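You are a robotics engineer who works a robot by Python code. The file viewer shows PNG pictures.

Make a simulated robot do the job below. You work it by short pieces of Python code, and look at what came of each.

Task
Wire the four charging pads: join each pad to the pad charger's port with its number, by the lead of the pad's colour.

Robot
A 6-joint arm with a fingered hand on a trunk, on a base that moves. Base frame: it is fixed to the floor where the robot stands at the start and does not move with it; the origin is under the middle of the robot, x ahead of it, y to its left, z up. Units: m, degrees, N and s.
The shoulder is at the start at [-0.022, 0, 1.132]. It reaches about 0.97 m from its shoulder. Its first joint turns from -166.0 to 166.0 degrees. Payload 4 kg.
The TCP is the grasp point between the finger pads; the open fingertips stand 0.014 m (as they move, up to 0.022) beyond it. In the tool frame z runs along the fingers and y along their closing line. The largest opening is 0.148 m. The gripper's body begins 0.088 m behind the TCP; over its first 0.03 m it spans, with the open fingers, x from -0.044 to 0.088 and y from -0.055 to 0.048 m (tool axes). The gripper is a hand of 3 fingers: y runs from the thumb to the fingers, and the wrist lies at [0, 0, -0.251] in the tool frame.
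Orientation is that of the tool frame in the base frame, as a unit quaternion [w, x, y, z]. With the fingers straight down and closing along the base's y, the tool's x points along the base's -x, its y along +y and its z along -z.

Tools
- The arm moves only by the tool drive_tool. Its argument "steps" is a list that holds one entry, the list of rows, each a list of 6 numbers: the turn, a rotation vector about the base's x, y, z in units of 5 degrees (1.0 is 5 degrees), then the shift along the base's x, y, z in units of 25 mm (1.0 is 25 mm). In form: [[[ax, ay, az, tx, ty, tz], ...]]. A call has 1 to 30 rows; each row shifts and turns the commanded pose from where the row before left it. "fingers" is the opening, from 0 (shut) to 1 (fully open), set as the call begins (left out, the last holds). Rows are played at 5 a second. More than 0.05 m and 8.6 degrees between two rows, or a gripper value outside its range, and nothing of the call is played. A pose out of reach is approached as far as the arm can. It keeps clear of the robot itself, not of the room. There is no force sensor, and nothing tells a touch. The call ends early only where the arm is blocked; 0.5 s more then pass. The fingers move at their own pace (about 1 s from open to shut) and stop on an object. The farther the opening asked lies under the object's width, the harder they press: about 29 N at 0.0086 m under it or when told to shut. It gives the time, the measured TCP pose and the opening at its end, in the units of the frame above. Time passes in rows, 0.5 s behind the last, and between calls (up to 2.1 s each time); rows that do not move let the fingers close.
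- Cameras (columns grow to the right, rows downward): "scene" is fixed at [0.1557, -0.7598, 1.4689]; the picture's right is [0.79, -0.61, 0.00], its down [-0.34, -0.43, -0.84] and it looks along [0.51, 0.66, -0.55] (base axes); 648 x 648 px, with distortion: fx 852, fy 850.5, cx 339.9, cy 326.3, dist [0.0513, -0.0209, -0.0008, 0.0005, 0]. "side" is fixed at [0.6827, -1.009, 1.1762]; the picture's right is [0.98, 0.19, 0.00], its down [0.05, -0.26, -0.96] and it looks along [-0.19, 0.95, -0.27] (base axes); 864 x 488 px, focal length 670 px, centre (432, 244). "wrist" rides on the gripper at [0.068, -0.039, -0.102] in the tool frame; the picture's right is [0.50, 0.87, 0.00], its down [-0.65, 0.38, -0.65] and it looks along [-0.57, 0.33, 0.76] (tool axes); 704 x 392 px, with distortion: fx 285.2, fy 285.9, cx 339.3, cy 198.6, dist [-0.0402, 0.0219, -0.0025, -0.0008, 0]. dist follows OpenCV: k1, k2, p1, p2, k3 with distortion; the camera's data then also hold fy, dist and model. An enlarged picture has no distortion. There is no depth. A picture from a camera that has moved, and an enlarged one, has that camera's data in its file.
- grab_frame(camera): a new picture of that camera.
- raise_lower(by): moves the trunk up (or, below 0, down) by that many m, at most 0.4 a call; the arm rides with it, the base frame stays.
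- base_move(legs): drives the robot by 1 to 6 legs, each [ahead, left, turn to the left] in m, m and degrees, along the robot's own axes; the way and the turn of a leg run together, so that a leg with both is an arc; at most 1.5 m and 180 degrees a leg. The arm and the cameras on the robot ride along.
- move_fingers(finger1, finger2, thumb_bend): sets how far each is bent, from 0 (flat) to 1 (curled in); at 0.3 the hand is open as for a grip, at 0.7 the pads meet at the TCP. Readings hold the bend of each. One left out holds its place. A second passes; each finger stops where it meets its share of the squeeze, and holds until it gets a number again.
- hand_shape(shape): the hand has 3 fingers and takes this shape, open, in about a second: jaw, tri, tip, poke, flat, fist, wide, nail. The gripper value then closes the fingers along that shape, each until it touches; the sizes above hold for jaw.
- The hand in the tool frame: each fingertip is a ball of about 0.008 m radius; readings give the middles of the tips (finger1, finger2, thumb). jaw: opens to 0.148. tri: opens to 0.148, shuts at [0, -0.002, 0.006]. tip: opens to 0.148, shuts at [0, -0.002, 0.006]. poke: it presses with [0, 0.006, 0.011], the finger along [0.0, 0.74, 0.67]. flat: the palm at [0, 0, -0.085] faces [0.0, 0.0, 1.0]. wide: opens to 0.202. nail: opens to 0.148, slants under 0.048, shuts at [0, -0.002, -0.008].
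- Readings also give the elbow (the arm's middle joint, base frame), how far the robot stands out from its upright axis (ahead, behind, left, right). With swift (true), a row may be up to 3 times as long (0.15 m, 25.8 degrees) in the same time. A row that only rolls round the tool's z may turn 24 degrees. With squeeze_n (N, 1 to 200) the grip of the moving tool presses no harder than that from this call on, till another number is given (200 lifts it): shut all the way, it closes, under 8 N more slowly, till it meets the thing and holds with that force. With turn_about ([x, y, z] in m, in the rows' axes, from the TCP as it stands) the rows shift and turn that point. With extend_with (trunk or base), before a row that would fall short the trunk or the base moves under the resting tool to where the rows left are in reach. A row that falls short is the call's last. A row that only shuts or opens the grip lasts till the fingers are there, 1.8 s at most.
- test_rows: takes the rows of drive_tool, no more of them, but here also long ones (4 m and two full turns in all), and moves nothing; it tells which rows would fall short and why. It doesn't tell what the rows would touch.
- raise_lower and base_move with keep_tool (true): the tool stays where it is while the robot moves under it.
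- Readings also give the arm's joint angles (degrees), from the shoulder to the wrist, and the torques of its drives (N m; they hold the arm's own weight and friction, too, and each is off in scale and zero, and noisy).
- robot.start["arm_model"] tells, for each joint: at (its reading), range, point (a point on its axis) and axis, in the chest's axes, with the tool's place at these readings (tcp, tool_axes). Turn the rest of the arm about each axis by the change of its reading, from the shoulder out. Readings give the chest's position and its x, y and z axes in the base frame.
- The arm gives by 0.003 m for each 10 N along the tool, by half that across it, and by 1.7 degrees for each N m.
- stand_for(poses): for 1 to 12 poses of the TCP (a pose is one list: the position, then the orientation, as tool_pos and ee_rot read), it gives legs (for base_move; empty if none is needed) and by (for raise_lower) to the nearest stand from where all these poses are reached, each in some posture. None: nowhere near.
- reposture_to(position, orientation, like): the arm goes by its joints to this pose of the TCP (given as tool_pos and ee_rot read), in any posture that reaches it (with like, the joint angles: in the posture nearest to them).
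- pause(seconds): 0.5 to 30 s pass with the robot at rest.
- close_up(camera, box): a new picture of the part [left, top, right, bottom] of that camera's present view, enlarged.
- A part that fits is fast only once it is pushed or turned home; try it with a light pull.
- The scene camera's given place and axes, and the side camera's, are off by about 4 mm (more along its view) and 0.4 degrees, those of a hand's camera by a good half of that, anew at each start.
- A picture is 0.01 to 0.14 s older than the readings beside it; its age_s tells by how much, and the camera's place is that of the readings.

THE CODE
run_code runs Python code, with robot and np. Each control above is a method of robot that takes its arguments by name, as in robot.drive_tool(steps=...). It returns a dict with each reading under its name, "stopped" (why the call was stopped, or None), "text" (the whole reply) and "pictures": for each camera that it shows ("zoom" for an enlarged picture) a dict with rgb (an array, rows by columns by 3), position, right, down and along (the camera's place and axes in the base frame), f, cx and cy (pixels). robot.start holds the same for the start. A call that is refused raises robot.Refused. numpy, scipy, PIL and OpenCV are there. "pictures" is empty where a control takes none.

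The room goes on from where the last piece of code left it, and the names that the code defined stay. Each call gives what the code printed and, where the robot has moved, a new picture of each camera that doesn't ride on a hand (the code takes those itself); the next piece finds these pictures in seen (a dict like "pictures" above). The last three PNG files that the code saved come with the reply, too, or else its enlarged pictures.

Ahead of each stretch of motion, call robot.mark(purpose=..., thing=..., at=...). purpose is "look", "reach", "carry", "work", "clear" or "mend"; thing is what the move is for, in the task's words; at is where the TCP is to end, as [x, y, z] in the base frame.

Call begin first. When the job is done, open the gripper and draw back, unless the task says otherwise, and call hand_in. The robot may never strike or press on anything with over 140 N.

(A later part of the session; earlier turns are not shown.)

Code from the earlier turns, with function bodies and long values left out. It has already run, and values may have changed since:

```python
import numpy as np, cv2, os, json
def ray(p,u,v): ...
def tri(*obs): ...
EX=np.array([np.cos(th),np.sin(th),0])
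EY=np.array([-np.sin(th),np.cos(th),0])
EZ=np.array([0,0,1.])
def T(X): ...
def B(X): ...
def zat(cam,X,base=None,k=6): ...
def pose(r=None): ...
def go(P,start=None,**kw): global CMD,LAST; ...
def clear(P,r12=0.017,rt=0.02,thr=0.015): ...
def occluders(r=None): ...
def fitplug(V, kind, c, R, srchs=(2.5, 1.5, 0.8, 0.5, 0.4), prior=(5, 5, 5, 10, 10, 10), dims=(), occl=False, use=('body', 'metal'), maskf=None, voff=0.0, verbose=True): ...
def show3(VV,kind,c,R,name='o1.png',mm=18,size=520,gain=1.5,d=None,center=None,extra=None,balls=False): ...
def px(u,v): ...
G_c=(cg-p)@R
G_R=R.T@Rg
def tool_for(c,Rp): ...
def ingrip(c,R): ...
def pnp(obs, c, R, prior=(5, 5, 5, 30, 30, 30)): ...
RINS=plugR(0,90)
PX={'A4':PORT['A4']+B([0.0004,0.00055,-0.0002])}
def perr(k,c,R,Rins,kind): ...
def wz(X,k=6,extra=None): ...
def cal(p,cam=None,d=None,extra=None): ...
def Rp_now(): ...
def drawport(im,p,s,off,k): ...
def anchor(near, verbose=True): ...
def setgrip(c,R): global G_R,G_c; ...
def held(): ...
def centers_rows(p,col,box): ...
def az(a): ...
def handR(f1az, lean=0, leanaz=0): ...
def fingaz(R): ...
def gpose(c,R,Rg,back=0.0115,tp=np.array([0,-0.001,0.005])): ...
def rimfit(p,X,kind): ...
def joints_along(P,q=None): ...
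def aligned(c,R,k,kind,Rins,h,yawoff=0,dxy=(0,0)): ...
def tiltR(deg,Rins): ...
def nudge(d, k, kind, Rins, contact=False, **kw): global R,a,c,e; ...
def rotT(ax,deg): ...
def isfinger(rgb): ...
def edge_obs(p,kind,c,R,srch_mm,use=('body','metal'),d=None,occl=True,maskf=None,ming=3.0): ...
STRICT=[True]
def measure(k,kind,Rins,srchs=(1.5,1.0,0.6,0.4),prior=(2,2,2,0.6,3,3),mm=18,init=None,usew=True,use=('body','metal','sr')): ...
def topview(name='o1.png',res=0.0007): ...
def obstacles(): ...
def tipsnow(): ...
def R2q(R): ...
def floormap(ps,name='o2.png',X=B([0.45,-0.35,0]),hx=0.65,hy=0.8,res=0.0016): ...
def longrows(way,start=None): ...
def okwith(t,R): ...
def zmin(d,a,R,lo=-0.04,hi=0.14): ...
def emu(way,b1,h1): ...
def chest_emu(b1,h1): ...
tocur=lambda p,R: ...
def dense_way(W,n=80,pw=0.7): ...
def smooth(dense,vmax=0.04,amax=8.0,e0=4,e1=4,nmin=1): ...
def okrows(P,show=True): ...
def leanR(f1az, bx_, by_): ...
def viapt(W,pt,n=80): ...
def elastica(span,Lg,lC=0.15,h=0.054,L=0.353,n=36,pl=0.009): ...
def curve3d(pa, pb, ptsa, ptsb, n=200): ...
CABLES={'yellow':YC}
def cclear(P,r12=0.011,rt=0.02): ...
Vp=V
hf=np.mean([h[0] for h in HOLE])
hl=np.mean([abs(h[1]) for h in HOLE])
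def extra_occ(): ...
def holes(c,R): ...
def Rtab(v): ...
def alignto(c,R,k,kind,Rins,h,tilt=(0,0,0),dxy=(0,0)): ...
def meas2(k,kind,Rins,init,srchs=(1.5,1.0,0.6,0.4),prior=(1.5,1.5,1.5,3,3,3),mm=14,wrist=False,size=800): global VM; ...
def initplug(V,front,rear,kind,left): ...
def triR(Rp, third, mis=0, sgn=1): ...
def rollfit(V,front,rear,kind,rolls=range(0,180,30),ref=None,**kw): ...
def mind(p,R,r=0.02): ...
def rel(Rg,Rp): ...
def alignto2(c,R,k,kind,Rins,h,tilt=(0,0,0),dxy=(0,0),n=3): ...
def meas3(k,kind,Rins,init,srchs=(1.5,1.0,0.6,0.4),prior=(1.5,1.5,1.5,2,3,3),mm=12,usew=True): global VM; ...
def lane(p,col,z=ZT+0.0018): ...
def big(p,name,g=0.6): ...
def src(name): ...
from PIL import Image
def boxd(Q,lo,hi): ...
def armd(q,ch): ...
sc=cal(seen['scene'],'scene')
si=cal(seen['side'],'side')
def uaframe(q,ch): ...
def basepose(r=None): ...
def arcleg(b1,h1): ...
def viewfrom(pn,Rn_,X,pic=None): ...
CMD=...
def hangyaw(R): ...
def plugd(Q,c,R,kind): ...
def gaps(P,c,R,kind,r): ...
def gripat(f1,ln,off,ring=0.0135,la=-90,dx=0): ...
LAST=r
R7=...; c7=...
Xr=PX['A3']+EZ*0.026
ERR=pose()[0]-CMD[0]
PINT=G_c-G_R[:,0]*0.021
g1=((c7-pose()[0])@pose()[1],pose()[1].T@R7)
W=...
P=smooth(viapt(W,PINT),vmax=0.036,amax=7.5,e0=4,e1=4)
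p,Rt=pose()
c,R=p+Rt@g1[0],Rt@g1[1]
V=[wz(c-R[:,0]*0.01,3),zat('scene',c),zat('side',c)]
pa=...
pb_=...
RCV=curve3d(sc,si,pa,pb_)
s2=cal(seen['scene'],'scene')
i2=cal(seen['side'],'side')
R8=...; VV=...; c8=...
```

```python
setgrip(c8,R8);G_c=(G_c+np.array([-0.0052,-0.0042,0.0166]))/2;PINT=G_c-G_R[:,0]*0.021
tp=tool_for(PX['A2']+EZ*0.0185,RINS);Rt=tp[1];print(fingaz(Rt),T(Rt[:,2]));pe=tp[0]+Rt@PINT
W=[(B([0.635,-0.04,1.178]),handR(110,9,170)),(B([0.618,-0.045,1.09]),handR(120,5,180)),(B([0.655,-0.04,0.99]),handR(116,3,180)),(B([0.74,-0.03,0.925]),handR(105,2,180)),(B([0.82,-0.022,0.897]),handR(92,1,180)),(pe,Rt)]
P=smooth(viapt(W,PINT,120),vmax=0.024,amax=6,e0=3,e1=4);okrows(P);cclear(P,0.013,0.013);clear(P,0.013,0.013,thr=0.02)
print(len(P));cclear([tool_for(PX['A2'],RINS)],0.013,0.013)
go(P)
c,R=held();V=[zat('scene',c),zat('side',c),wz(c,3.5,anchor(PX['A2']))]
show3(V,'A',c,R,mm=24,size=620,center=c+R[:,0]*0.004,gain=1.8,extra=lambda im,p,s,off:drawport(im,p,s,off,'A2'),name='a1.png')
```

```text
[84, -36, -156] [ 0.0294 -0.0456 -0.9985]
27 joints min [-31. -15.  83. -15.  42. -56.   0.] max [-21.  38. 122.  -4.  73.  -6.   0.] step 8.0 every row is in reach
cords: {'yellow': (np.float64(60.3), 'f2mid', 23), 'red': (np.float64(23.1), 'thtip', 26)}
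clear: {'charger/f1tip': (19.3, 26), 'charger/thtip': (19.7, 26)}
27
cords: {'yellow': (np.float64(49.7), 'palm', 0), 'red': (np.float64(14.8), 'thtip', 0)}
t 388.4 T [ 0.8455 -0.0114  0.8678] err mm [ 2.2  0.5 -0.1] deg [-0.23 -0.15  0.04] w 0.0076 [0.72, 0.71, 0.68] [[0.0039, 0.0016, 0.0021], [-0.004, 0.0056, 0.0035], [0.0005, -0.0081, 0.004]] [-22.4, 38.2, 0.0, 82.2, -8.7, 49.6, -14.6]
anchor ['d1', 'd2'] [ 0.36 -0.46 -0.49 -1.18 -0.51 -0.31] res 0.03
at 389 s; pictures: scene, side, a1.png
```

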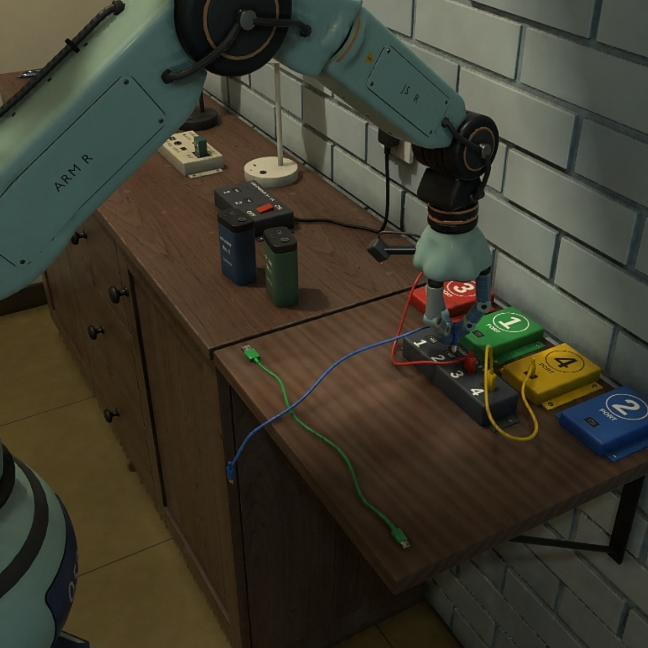

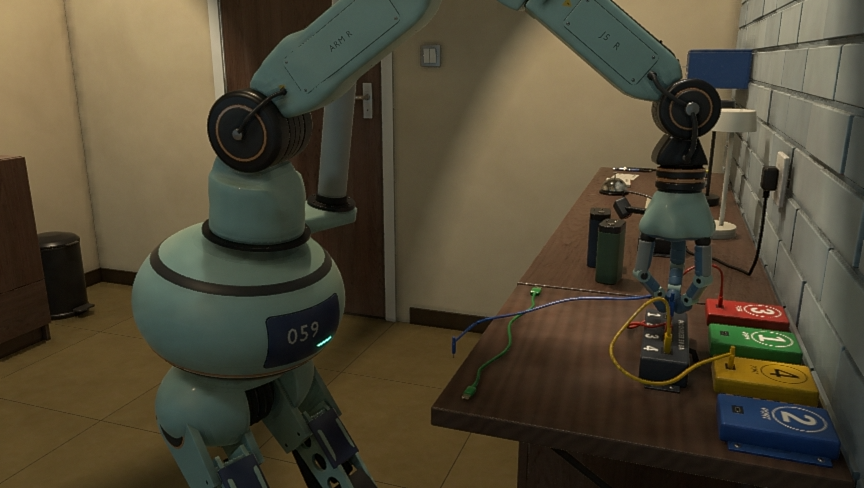

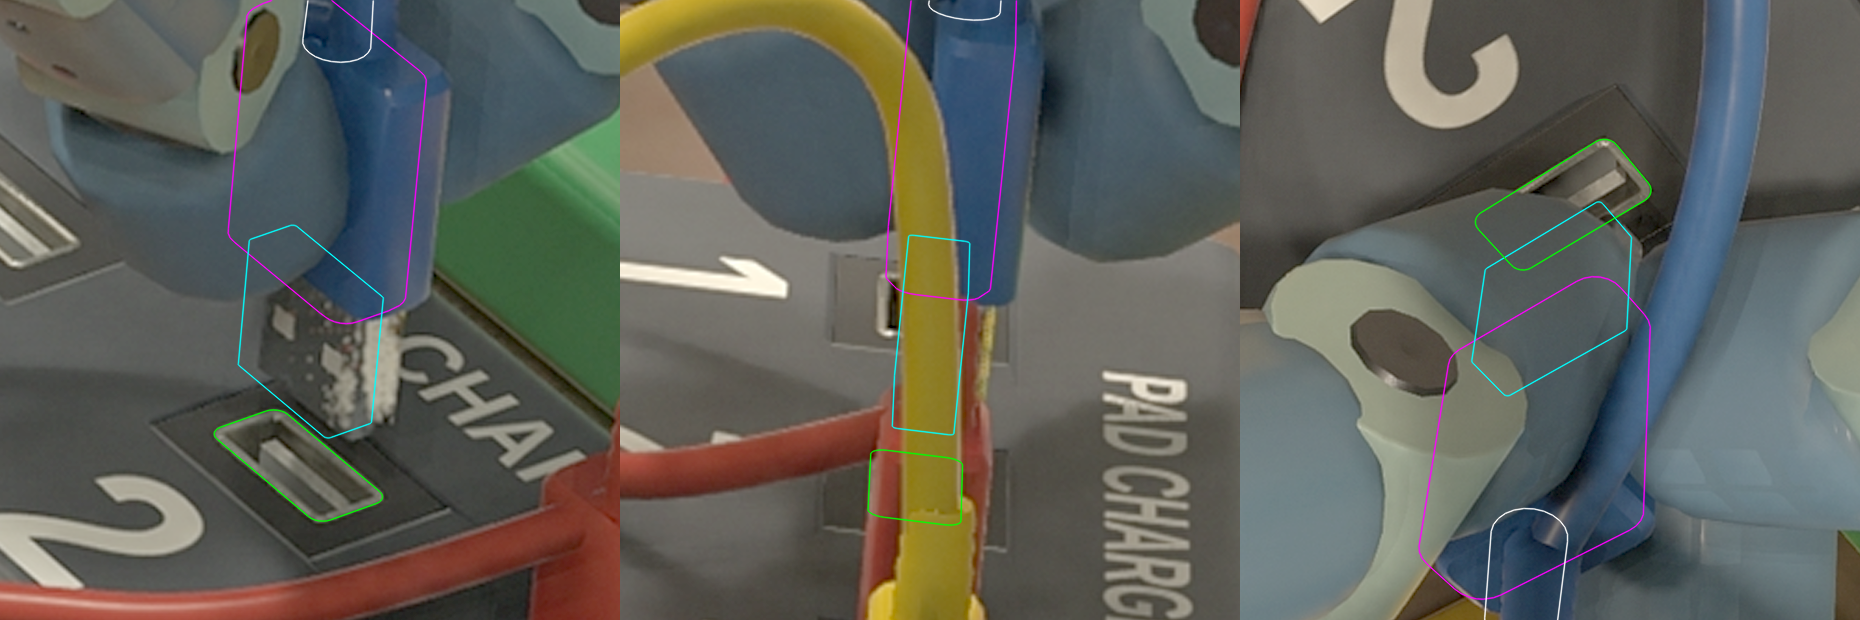

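```python
Vh=V
ob=[((0.0116,-0.0058,-0.0022),px(353,439)),((0.0116,-0.0058,0.0022),px(397,419)),((0.0116,0.0058,-0.0022),px(258,362)),((hf,hl,-0.00225),px(284,322)),((hf,-hl,-0.00225),px(333,361)),((-0.0205,0.0072,0.003),px(1654,523)),((-0.021,-0.0072,-0.003),px(1448,568))]
c0,R0_=pnp(ob,c+EX*0.0023,R,prior=(2,2,2,4,4,4))
def cable_occ(nm,X,rad=0.07):
    C=CABLES[nm];C=C[np.linalg.norm(C-X,axis=1)<0.2][::2];return np.c_[C,np.full(len(C),0.0029)]
occ=np.r_[occluders(),extra_occ(),cable_occ('yellow',c)]
c1,R1,d,VV=fitplug(Vh,'A',c0,R0_,occl=occ,srchs=(0.8,0.6,0.4),prior=(1,1,1,2,2,2),use=('body','metal','sr'));ingrip(c1,R1);e,a=perr('A2',c1,R1,RINS,'A')
show3(Vh,'A',c1,R1,mm=20,size=660,center=c+R[:,0]*0.000,gain=2.0,name='a1.png',extra=lambda im,p,s,off:(drawport(im,p,s,off,'A2'),holes(c1,R1)(im,p,s,off)))
```

```text
pnp [ 0.8441 -0.0198  0.8513] fwd [ 0.0022  0.0258 -0.9997] top [0.998  0.0626 0.0039] res mm [-0.  -0.1 -0.1  0.  -0.1  0.1  0.1  0.   0.2 -0.   0.3  0.  -0.3 -0.1]
fit [ 0.8434 -0.0204  0.852 ] fwd [-0.007  0.009 -1.   ] left [-0.035  0.999  0.009] n [146, 79, 62] sd [0.03 0.03 0.02 0.21 0.05 0.08] {} voff [-0. -0.  0. -0.]
balls in plug frame (fwd,left,up) mm [[-13.4, 13.1, 2.4], [-12.6, 7.3, 9.1], [-11.6, 6.2, -5.2]] tool z in plug [ 0.998 -0.06   0.037] tool x [ 0.069  0.924 -0.376]
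tip minus port mm [ 1.75 -0.27  6.47] turn off deg [0.5 0.4 2. ]
at 389 s; pictures: a1.png
```

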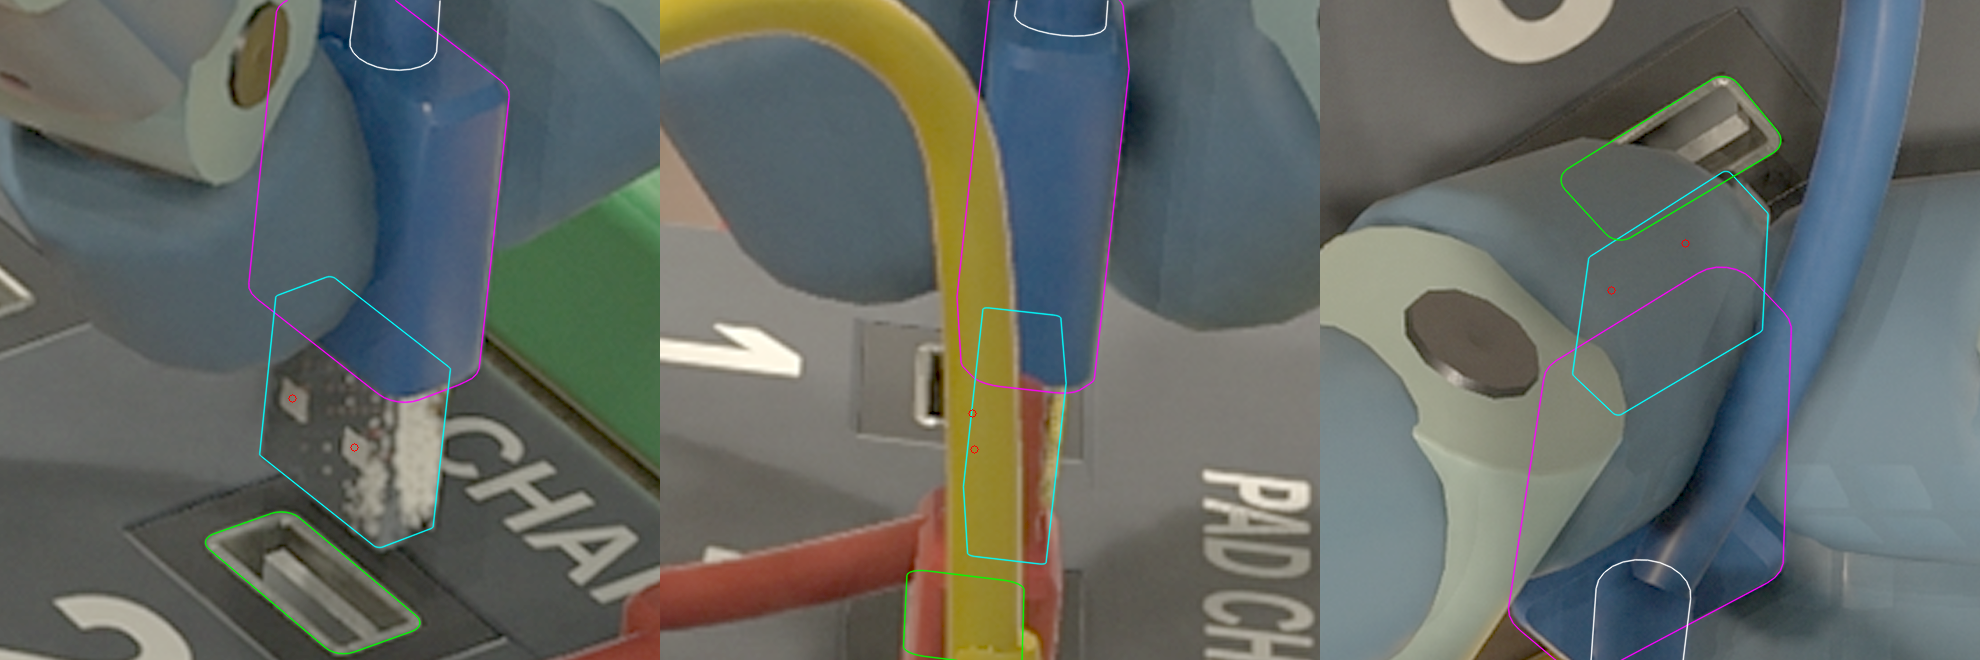

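```python
extra_occ0=extra_occ
def extra_occ():
    return np.r_[extra_occ0(),cable_occ('yellow',PX['A3']),cable_occ('red',PX['A3'])]
P,pred=alignto2(c1,R1,'A2','A',RINS,0.0016,tilt=(-2,0,0),n=3);okrows(P)
robot.mark(purpose='work',thing='blue lead: large plug into charger port 2',at=list(map(float,P[-1][0]-EZ*0.0132)))
go(P);tqf=np.array(LAST['joint torques'])
c,R,e,a=meas3('A2','A',RINS,pred,mm=16)
```

```text
3 joints min [-24.  38.  83. -12.  49. -12.   0.] max [-23.  38.  83. -10.  49.  -9.   0.] step 3.0 every row is in reach
t 389.4 T [ 0.8428 -0.0117  0.8623] err mm [ 1.2 -1.2 -0.4] deg [-0.01  0.06  0.34] w 0.0076 [0.72, 0.71, 0.68] [[0.0039, 0.0016, 0.0021], [-0.004, 0.0056, 0.0035], [0.0005, -0.0081, 0.004]] [-23.5, 38.5, 0.0, 82.7, -12.1, 49.2, -9.5]
fit [ 0.8415 -0.02    0.8476] fwd [-0.037 -0.078 -0.996] left [ 0.014  0.997 -0.078] n [120, 9, 40] sd [0.03 0.03 0.02 0.25 0.1  0.13] {} voff [-0. -0. -0. -0.]
balls in plug frame (fwd,left,up) mm [[-13.2, 11.3, 0.8], [-12.4, 5.6, 7.6], [-10.9, 4.4, -6.7]] tool z in plug [ 0.997 -0.012  0.071] tool x [ 0.039  0.919 -0.392]
tip minus port mm [-0.55 -0.87  2.1 ] turn off deg [-4.5  2.1 -0.9]
at 390 s; pictures: scene, side, a1.png, a2.png
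```

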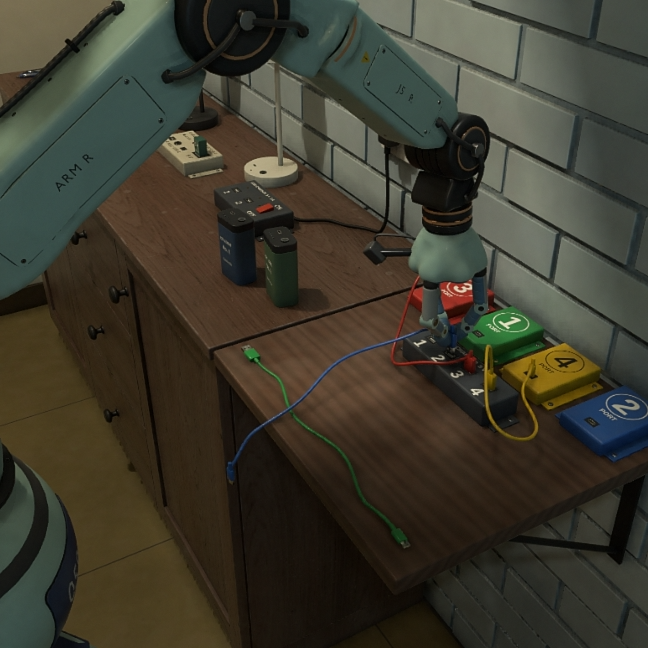

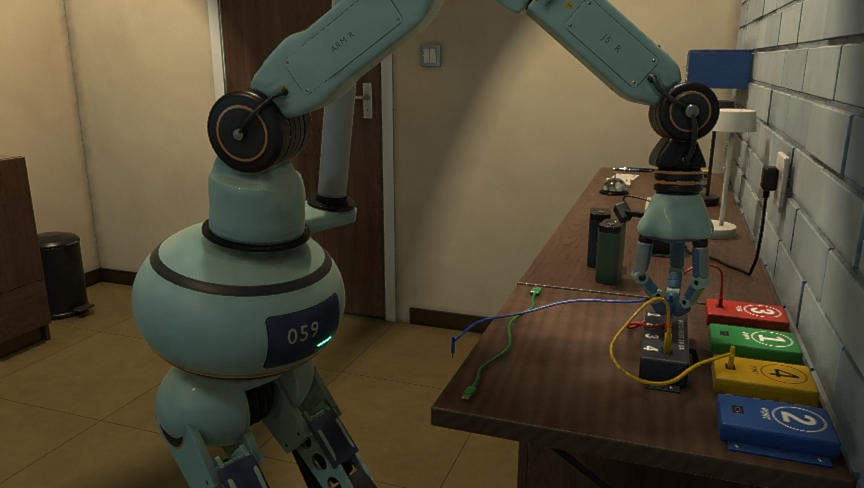

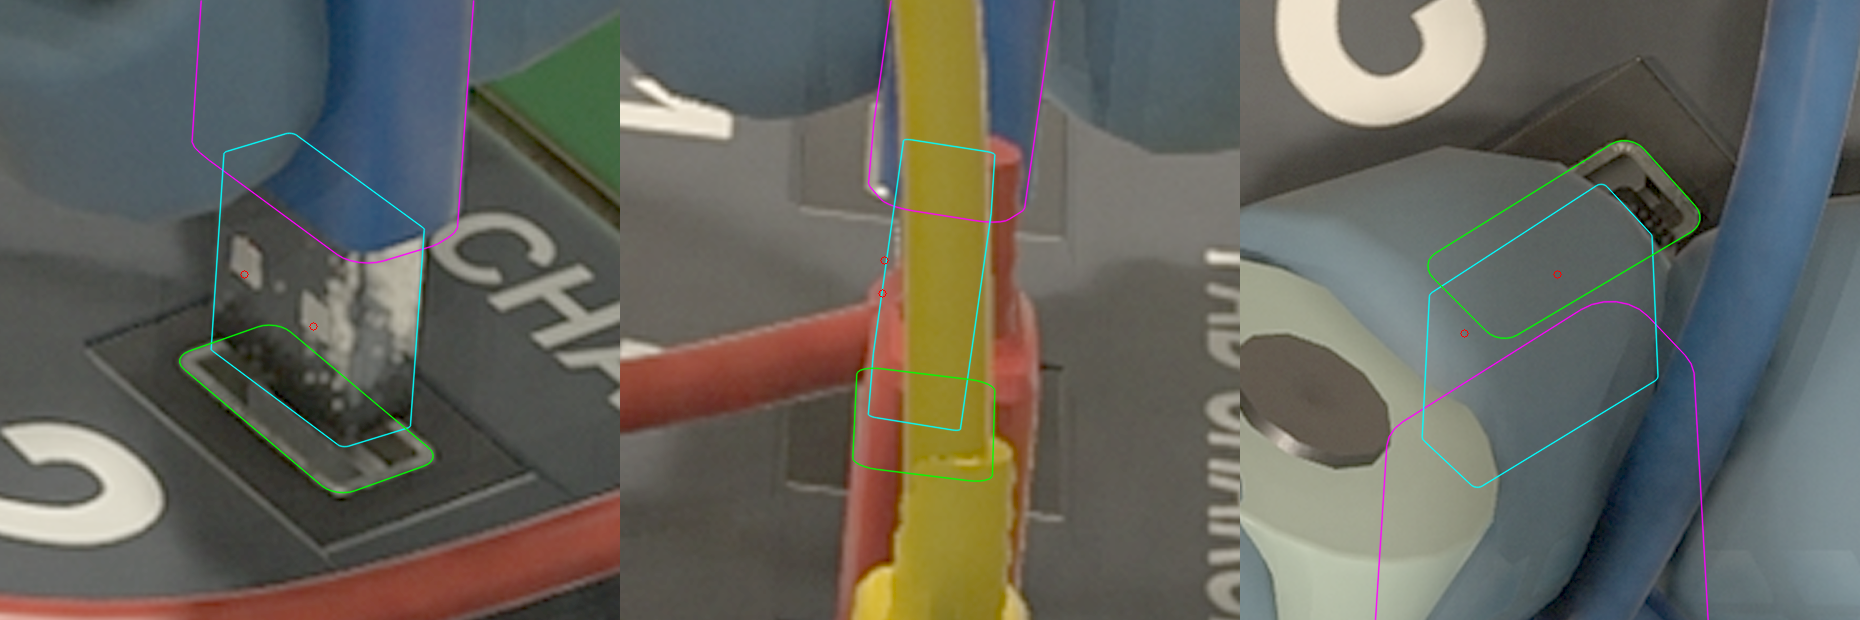

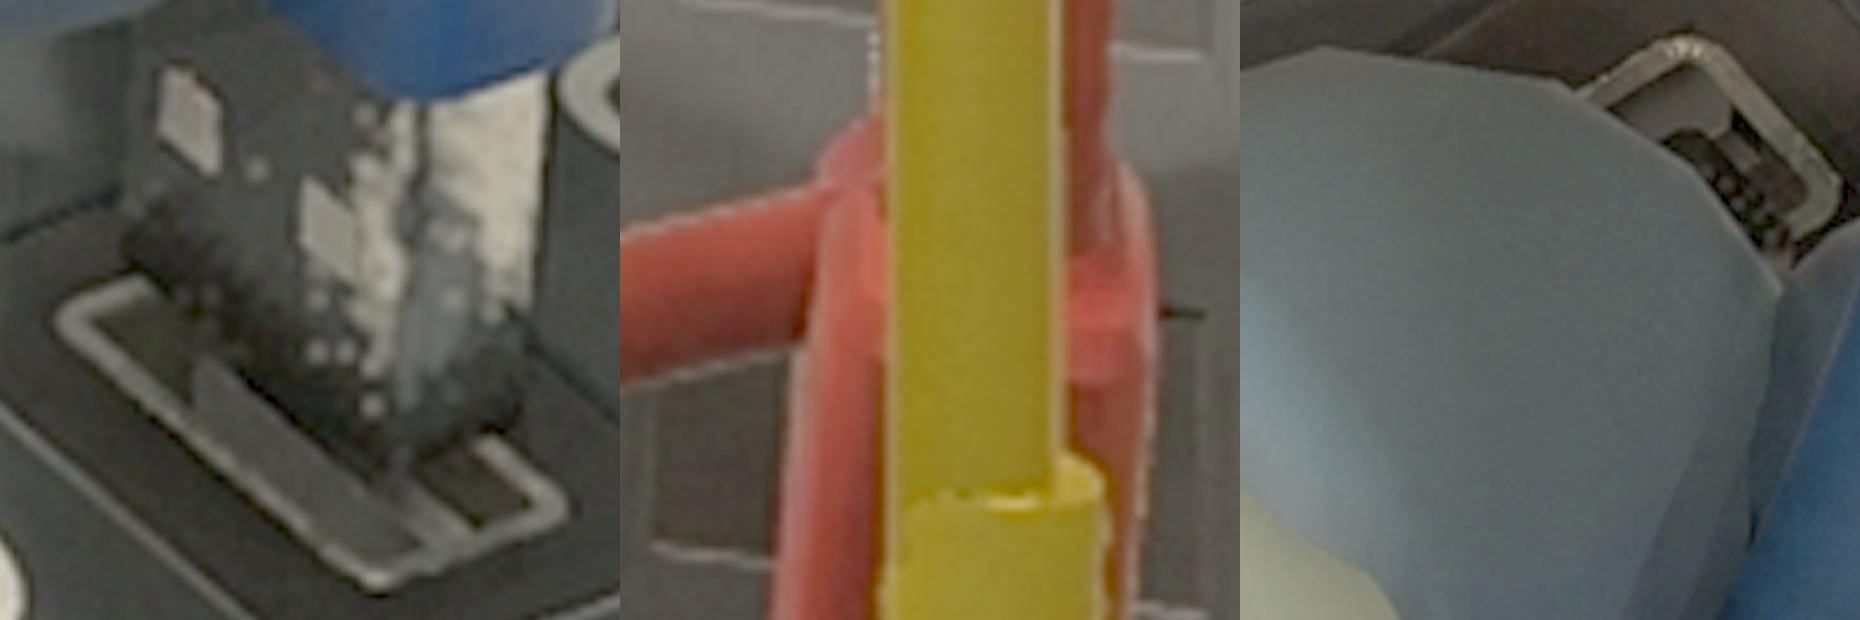

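```python
ob=[((0.0116,-0.0058,-0.0022),px(400,468)),((0.0116,-0.0058,0.0022),px(522,415)),((0.0116,0.0058,-0.0022),px(125,252)),((hf,hl,-0.00225),px(190,120)),((hf,-hl,-0.00225),px(330,230)),((0.0116,0.0058,-0.0022),px(1683,128))]
c2,R2=pnp(ob,pred[0],pred[1],prior=(2,2,2,0.5,0.5,0.5));perr('A2',c2,R2,RINS,'A')
occ=np.r_[occluders(),extra_occ0()]
c3,R3,d,VV=fitplug(VM,'A',c2,R2,occl=occ,srchs=(0.4,0.3),prior=(0.3,0.3,0.3,0.3,0.3,0.3),use=('body','metal'),maskf=lambda X:X[2]>PX['A2'][2]+0.0008);perr('A2',c3,R3,RINS,'A')
show3(VM,'A',c2,R2,mm=12,size=660,center=PX['A2']+EZ*0.008,gain=2.2,name='a1.png',extra=lambda im,p,s,off:(drawport(im,p,s,off,'A2'),holes(c2,R2)(im,p,s,off)))
```

```text
pnp [ 0.8418 -0.0196  0.8479] fwd [ 0.0007 -0.0357 -0.9994] top [1.     0.001  0.0007] res mm [-0.3 -0.1  0.1  0.  -0.1  0.1  0.1  0.   0.1  0.   0.   0.1]
tip minus port mm [0.24 0.04 2.36] turn off deg [-2.  -0.   0.1]
fit [ 0.8419 -0.0194  0.8477] fwd [-0.004 -0.037 -0.999] left [-0.     0.999 -0.037] n [122, 24, 42] sd [0.03 0.02 0.02 0.17 0.09 0.11] {} voff [ 0. -0. -0. -0.]
tip minus port mm [0.24 0.15 2.18] turn off deg [-2.1  0.2  0. ]
at 390 s; pictures: a1.png
```

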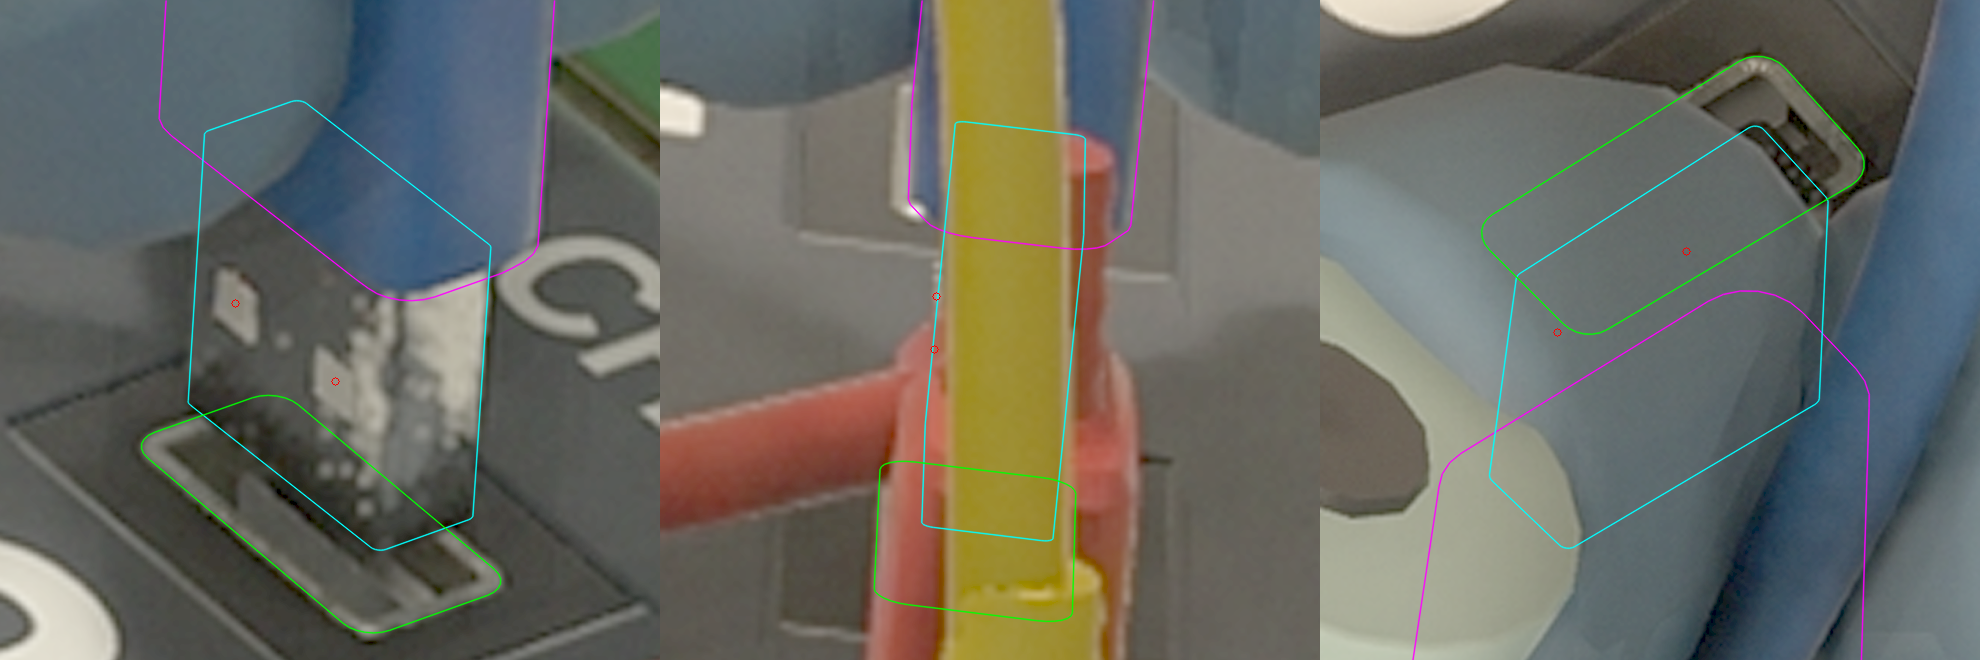

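```python
p,Rt=CMD
r=go([(p+B(np.array(d)/1000),Rt) for d in ((-0.3,-0.1,-0.3),(-0.3,-0.1,-2.2),(-0.3,-0.1,-4.5))]);print(np.array(r['joint torques'])-tqf)
def meas4(k,kind,Rins,init,mm=12,srchs=(1.2,0.8,0.5,0.3),prior=(1.5,0.5,0.5,0.7,0.7,0.7)):
    global VM
    c,R=init;X=PX[k]+EZ*0.006
    V=[zat('scene',X),zat('side',X),wz(X,4,anchor(PX[k],verbose=False))];VM=V
    c1,R1,d,VV=fitplug(V,kind,c,R,occl=np.r_[occluders(),extra_occ0()],srchs=srchs,prior=prior,use=('body','metal'),maskf=lambda X:X[2]>PX[k][2]+0.0008);ingrip(c1,R1);e,a=perr(k,c1,R1,Rins,kind)
    show3(V,None,c1,R1,mm=mm,size=620,center=X,gain=2.2,name='a2.png')
    show3(V,kind,c1,R1,mm=mm,size=620,center=X,gain=2.2,name='a1.png',extra=lambda im,p,s,off:(drawport(im,p,s,off,k),holes(c1,R1)(im,p,s,off) if kind=='A' else None))
    return c1,R1,e,a
c,R,e,a=meas4('A2','A',RINS,(c2+B([-0.0003,-0.0001,-0.0040]),R2))
```

```text
t 390.5 T [ 0.8424 -0.0108  0.8601] err mm [ 1.1 -0.3  1.9] deg [-0.07 -0.04  0.34] w 0.0077 [0.72, 0.72, 0.68] [[0.0039, 0.0016, 0.0021], [-0.004, 0.0056, 0.0035], [0.0005, -0.0081, 0.004]] [-23.5, 38.7, 0.0, 83.0, -12.2, 48.7, -9.4]
[0.36 3.21 0.26 1.36 0.12 0.09 0.04]
fit [ 0.8413 -0.0193  0.8456] fwd [-0.01  -0.024 -1.   ] left [-0.013  1.    -0.024] n [84, 15, 26] sd [0.03 0.04 0.03 0.23 0.14 0.17] {} voff [ 0. -0. -0. -0.]
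balls in plug frame (fwd,left,up) mm [[-12.4, 12.2, 1.2], [-11.7, 6.3, 7.9], [-10.6, 5.3, -6.5]] tool z in plug [ 0.997 -0.068  0.044] tool x [ 0.08   0.926 -0.368]
tip minus port mm [-0.41  0.41  0.06] turn off deg [-1.4  0.6  0.7]
at 391 s; pictures: scene, side, a2.png, a1.png
```

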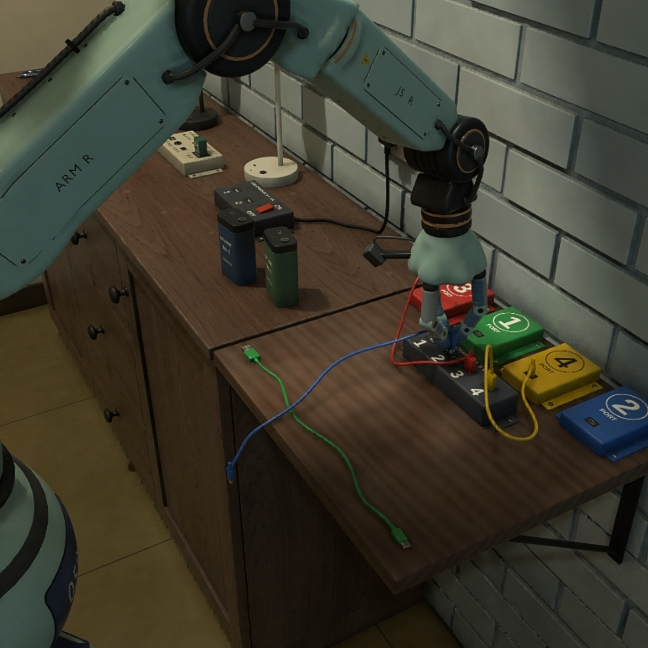

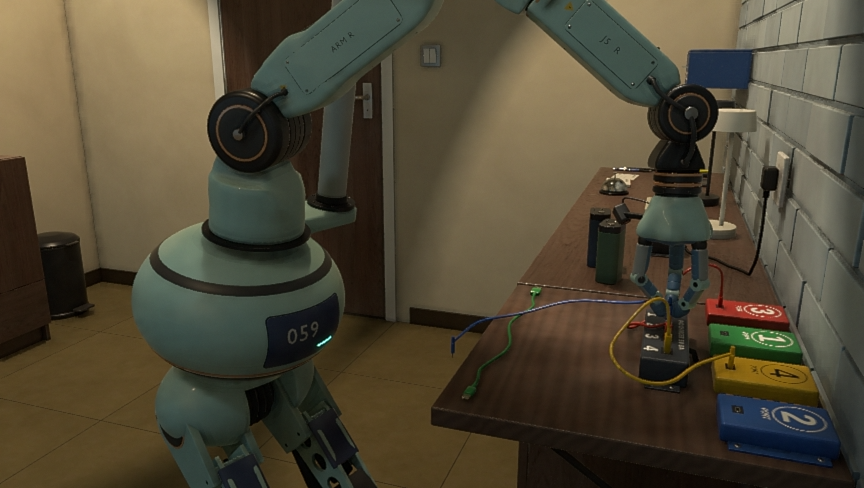

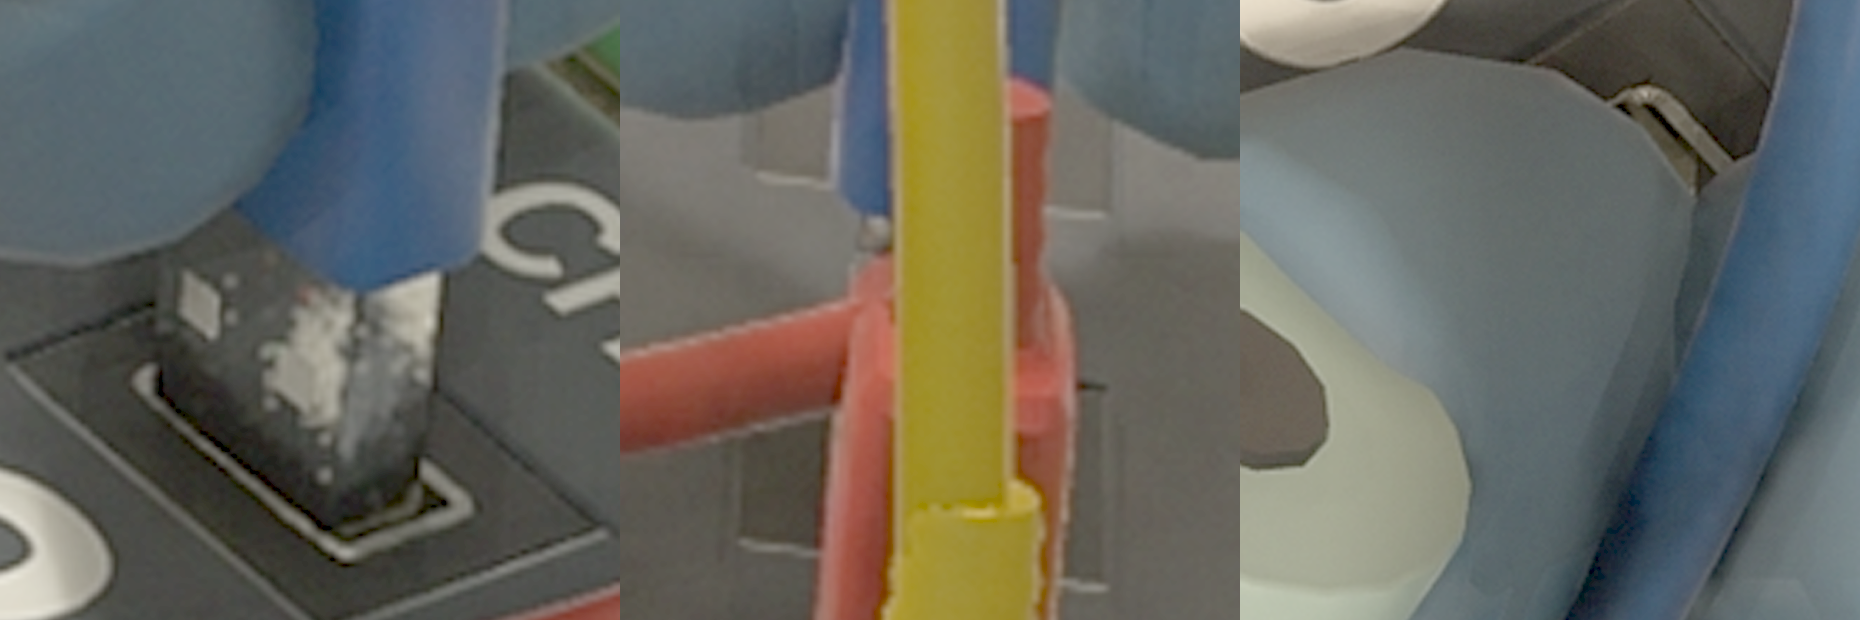

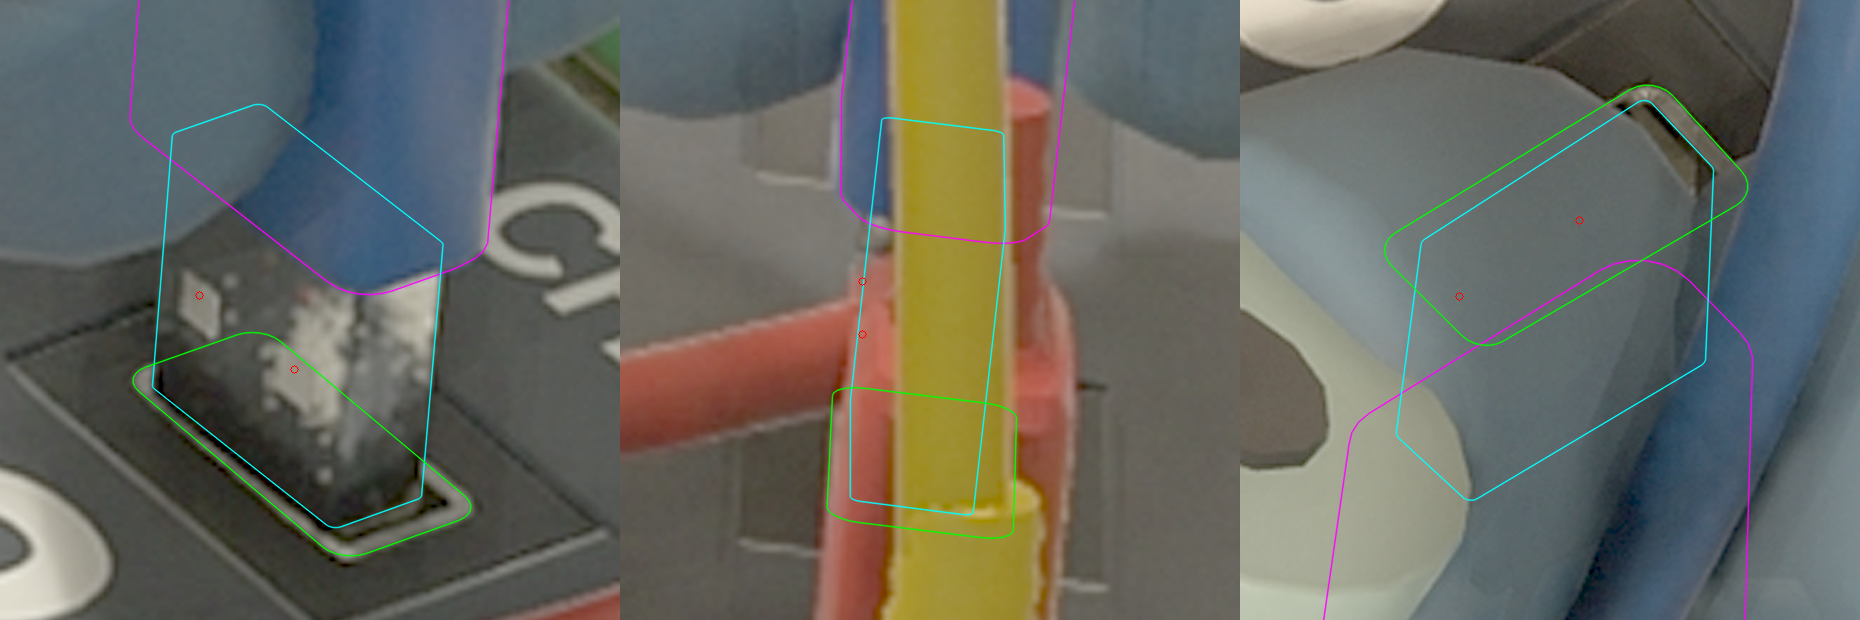

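```python
p,Rt=CMD
r=go([(p+B(np.array(d)/1000),Rt) for d in ((0.2,-0.2,1.6),(0.42,-0.5,2.0),(0.42,-0.5,1.0),(0.42,-0.5,-0.6))]);print(np.array(r['joint torques'])-tqf)
c,R,e,a=meas4('A2','A',RINS,(c+B([0.0004,-0.0004,-0.0012]),R),srchs=(1.8,1.2,0.8,0.5,0.3))
```

```text
t 391.8 T [ 0.8428 -0.011   0.8599] err mm [1.1 0.1 2.3] deg [-0.07 -0.04  0.34] w 0.0081 [0.72, 0.72, 0.68] [[0.0039, 0.0016, 0.0021], [-0.0036, 0.0068, 0.0019], [0.0005, -0.0081, 0.004]] [-23.5, 38.8, 0.0, 82.8, -12.2, 48.8, -9.4]
[ 0.57  4.15  0.31  1.54  0.06 -0.01  0.02]
fit [ 0.8416 -0.0196  0.8455] fwd [-0.026 -0.019 -0.999] left [-0.022  1.    -0.019] n [81, 16, 25] sd [0.03 0.04 0.03 0.25 0.15 0.19] {} voff [ 0. -0. -0. -0.]
balls in plug frame (fwd,left,up) mm [[-12.2, 12.3, 1.2], [-13.2, 7.3, 8.7], [-10.3, 5.5, -6.5]] tool z in plug [ 0.996 -0.073  0.06 ] tool x [ 0.09   0.929 -0.358]
tip minus port mm [-0.27  0.22 -0.01] turn off deg [-1.1  1.5  1.3]
at 392 s; pictures: scene, side, a2.png, a1.png
```

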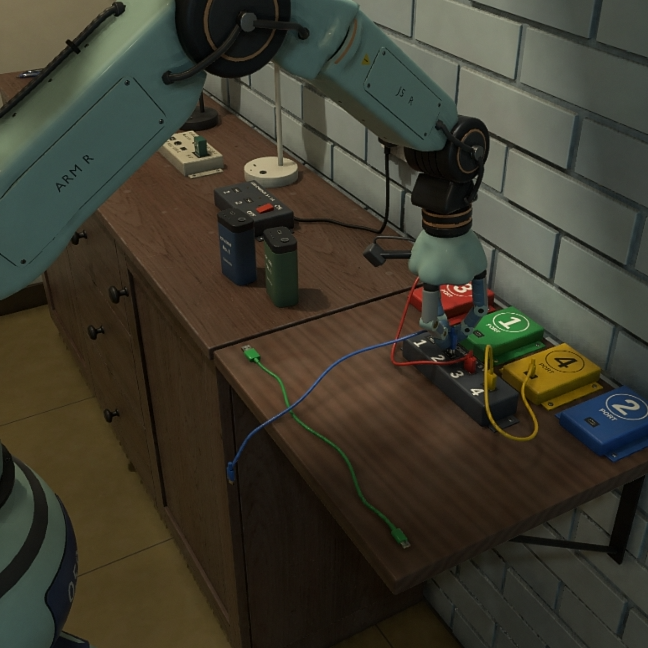

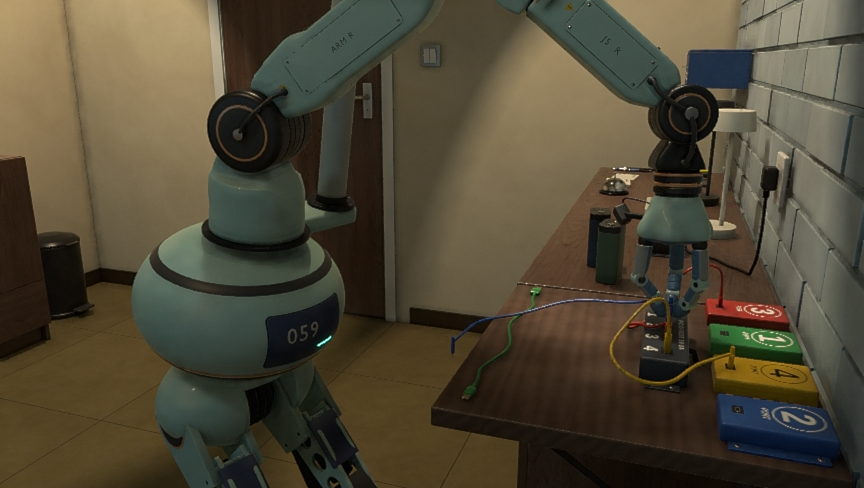

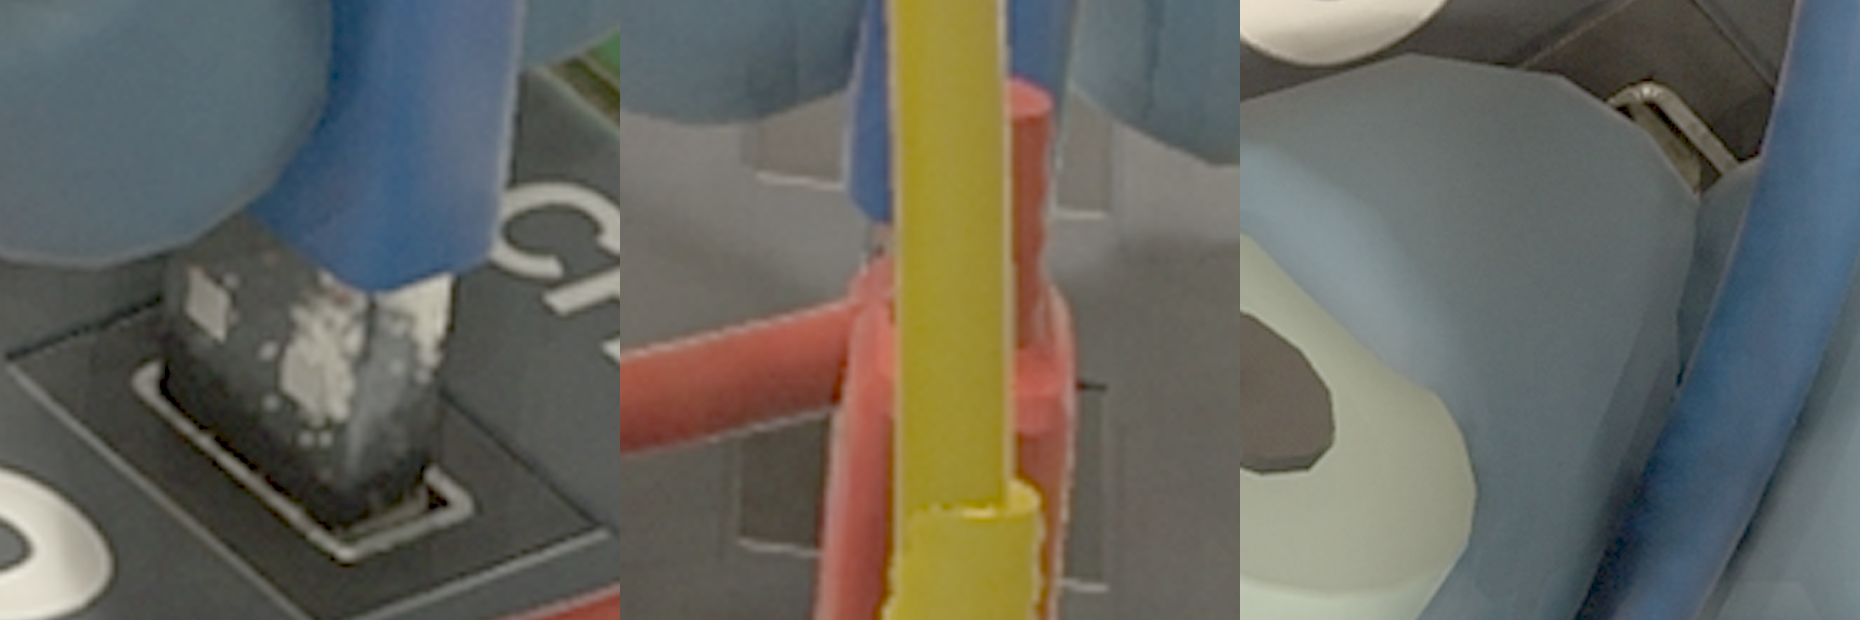

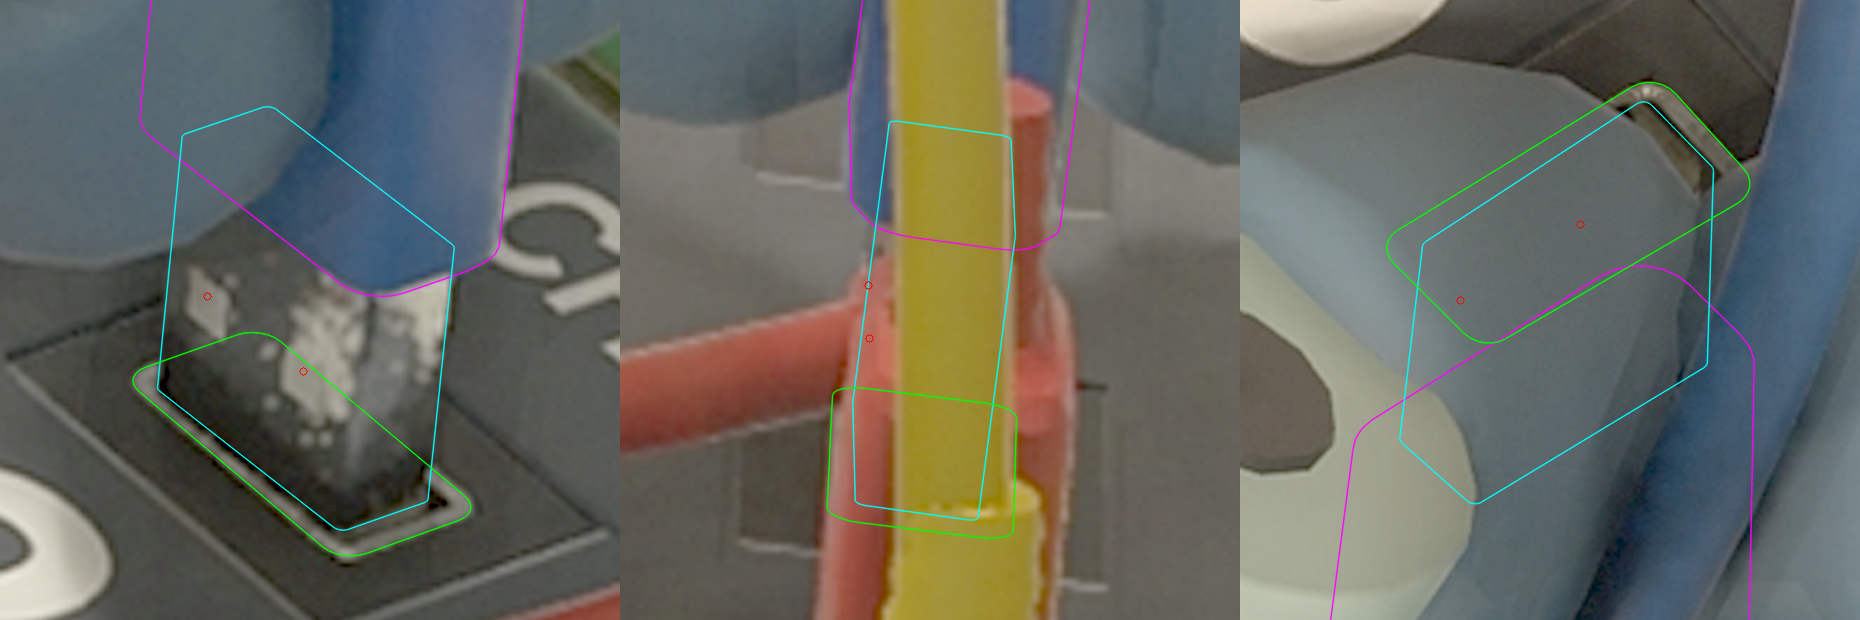

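```python
p,Rt=CMD
r=go([(p+B(np.array(d)/1000),Rt) for d in ((0,0,2.0),(0,0,3.7))]);print(np.array(r['joint torques'])-tqf)
c,R,e,a=meas4('A2','A',RINS,(PX['A2']+EZ*0.0126+EY*0.0003,Rtab((-2,0,0))@RINS),srchs=(0.8,0.5,0.3),mm=9)
```

```text
t 392.8 T [ 0.8412 -0.0111  0.8615] err mm [-0.5 -0.1  0.2] deg [-0.01  0.06  0.34] w 0.0077 [0.72, 0.72, 0.68] [[0.0039, 0.0016, 0.0021], [-0.0036, 0.0068, 0.0019], [0.0005, -0.0081, 0.004]] [-23.5, 38.6, 0.0, 82.9, -12.1, 49.0, -9.5]
[ 0.07 -0.2   0.09  0.01  0.12  0.06 -0.03]
fit [ 0.8414 -0.0199  0.8464] fwd [-0.023 -0.034 -0.999] left [-0.014  0.999 -0.033] n [125, 21, 32] sd [0.03 0.03 0.02 0.21 0.09 0.13] {} voff [ 0. -0. -0.  0.]
balls in plug frame (fwd,left,up) mm [[-13.0, 12.3, -0.3], [-13.9, 7.3, 7.3], [-11.1, 5.5, -7.9]] tool z in plug [ 0.997 -0.058  0.056] tool x [ 0.074  0.928 -0.366]
tip minus port mm [-0.41 -0.24  0.93] turn off deg [-1.9  1.3  0.8]
at 393 s; pictures: scene, side, a2.png, a1.png
```

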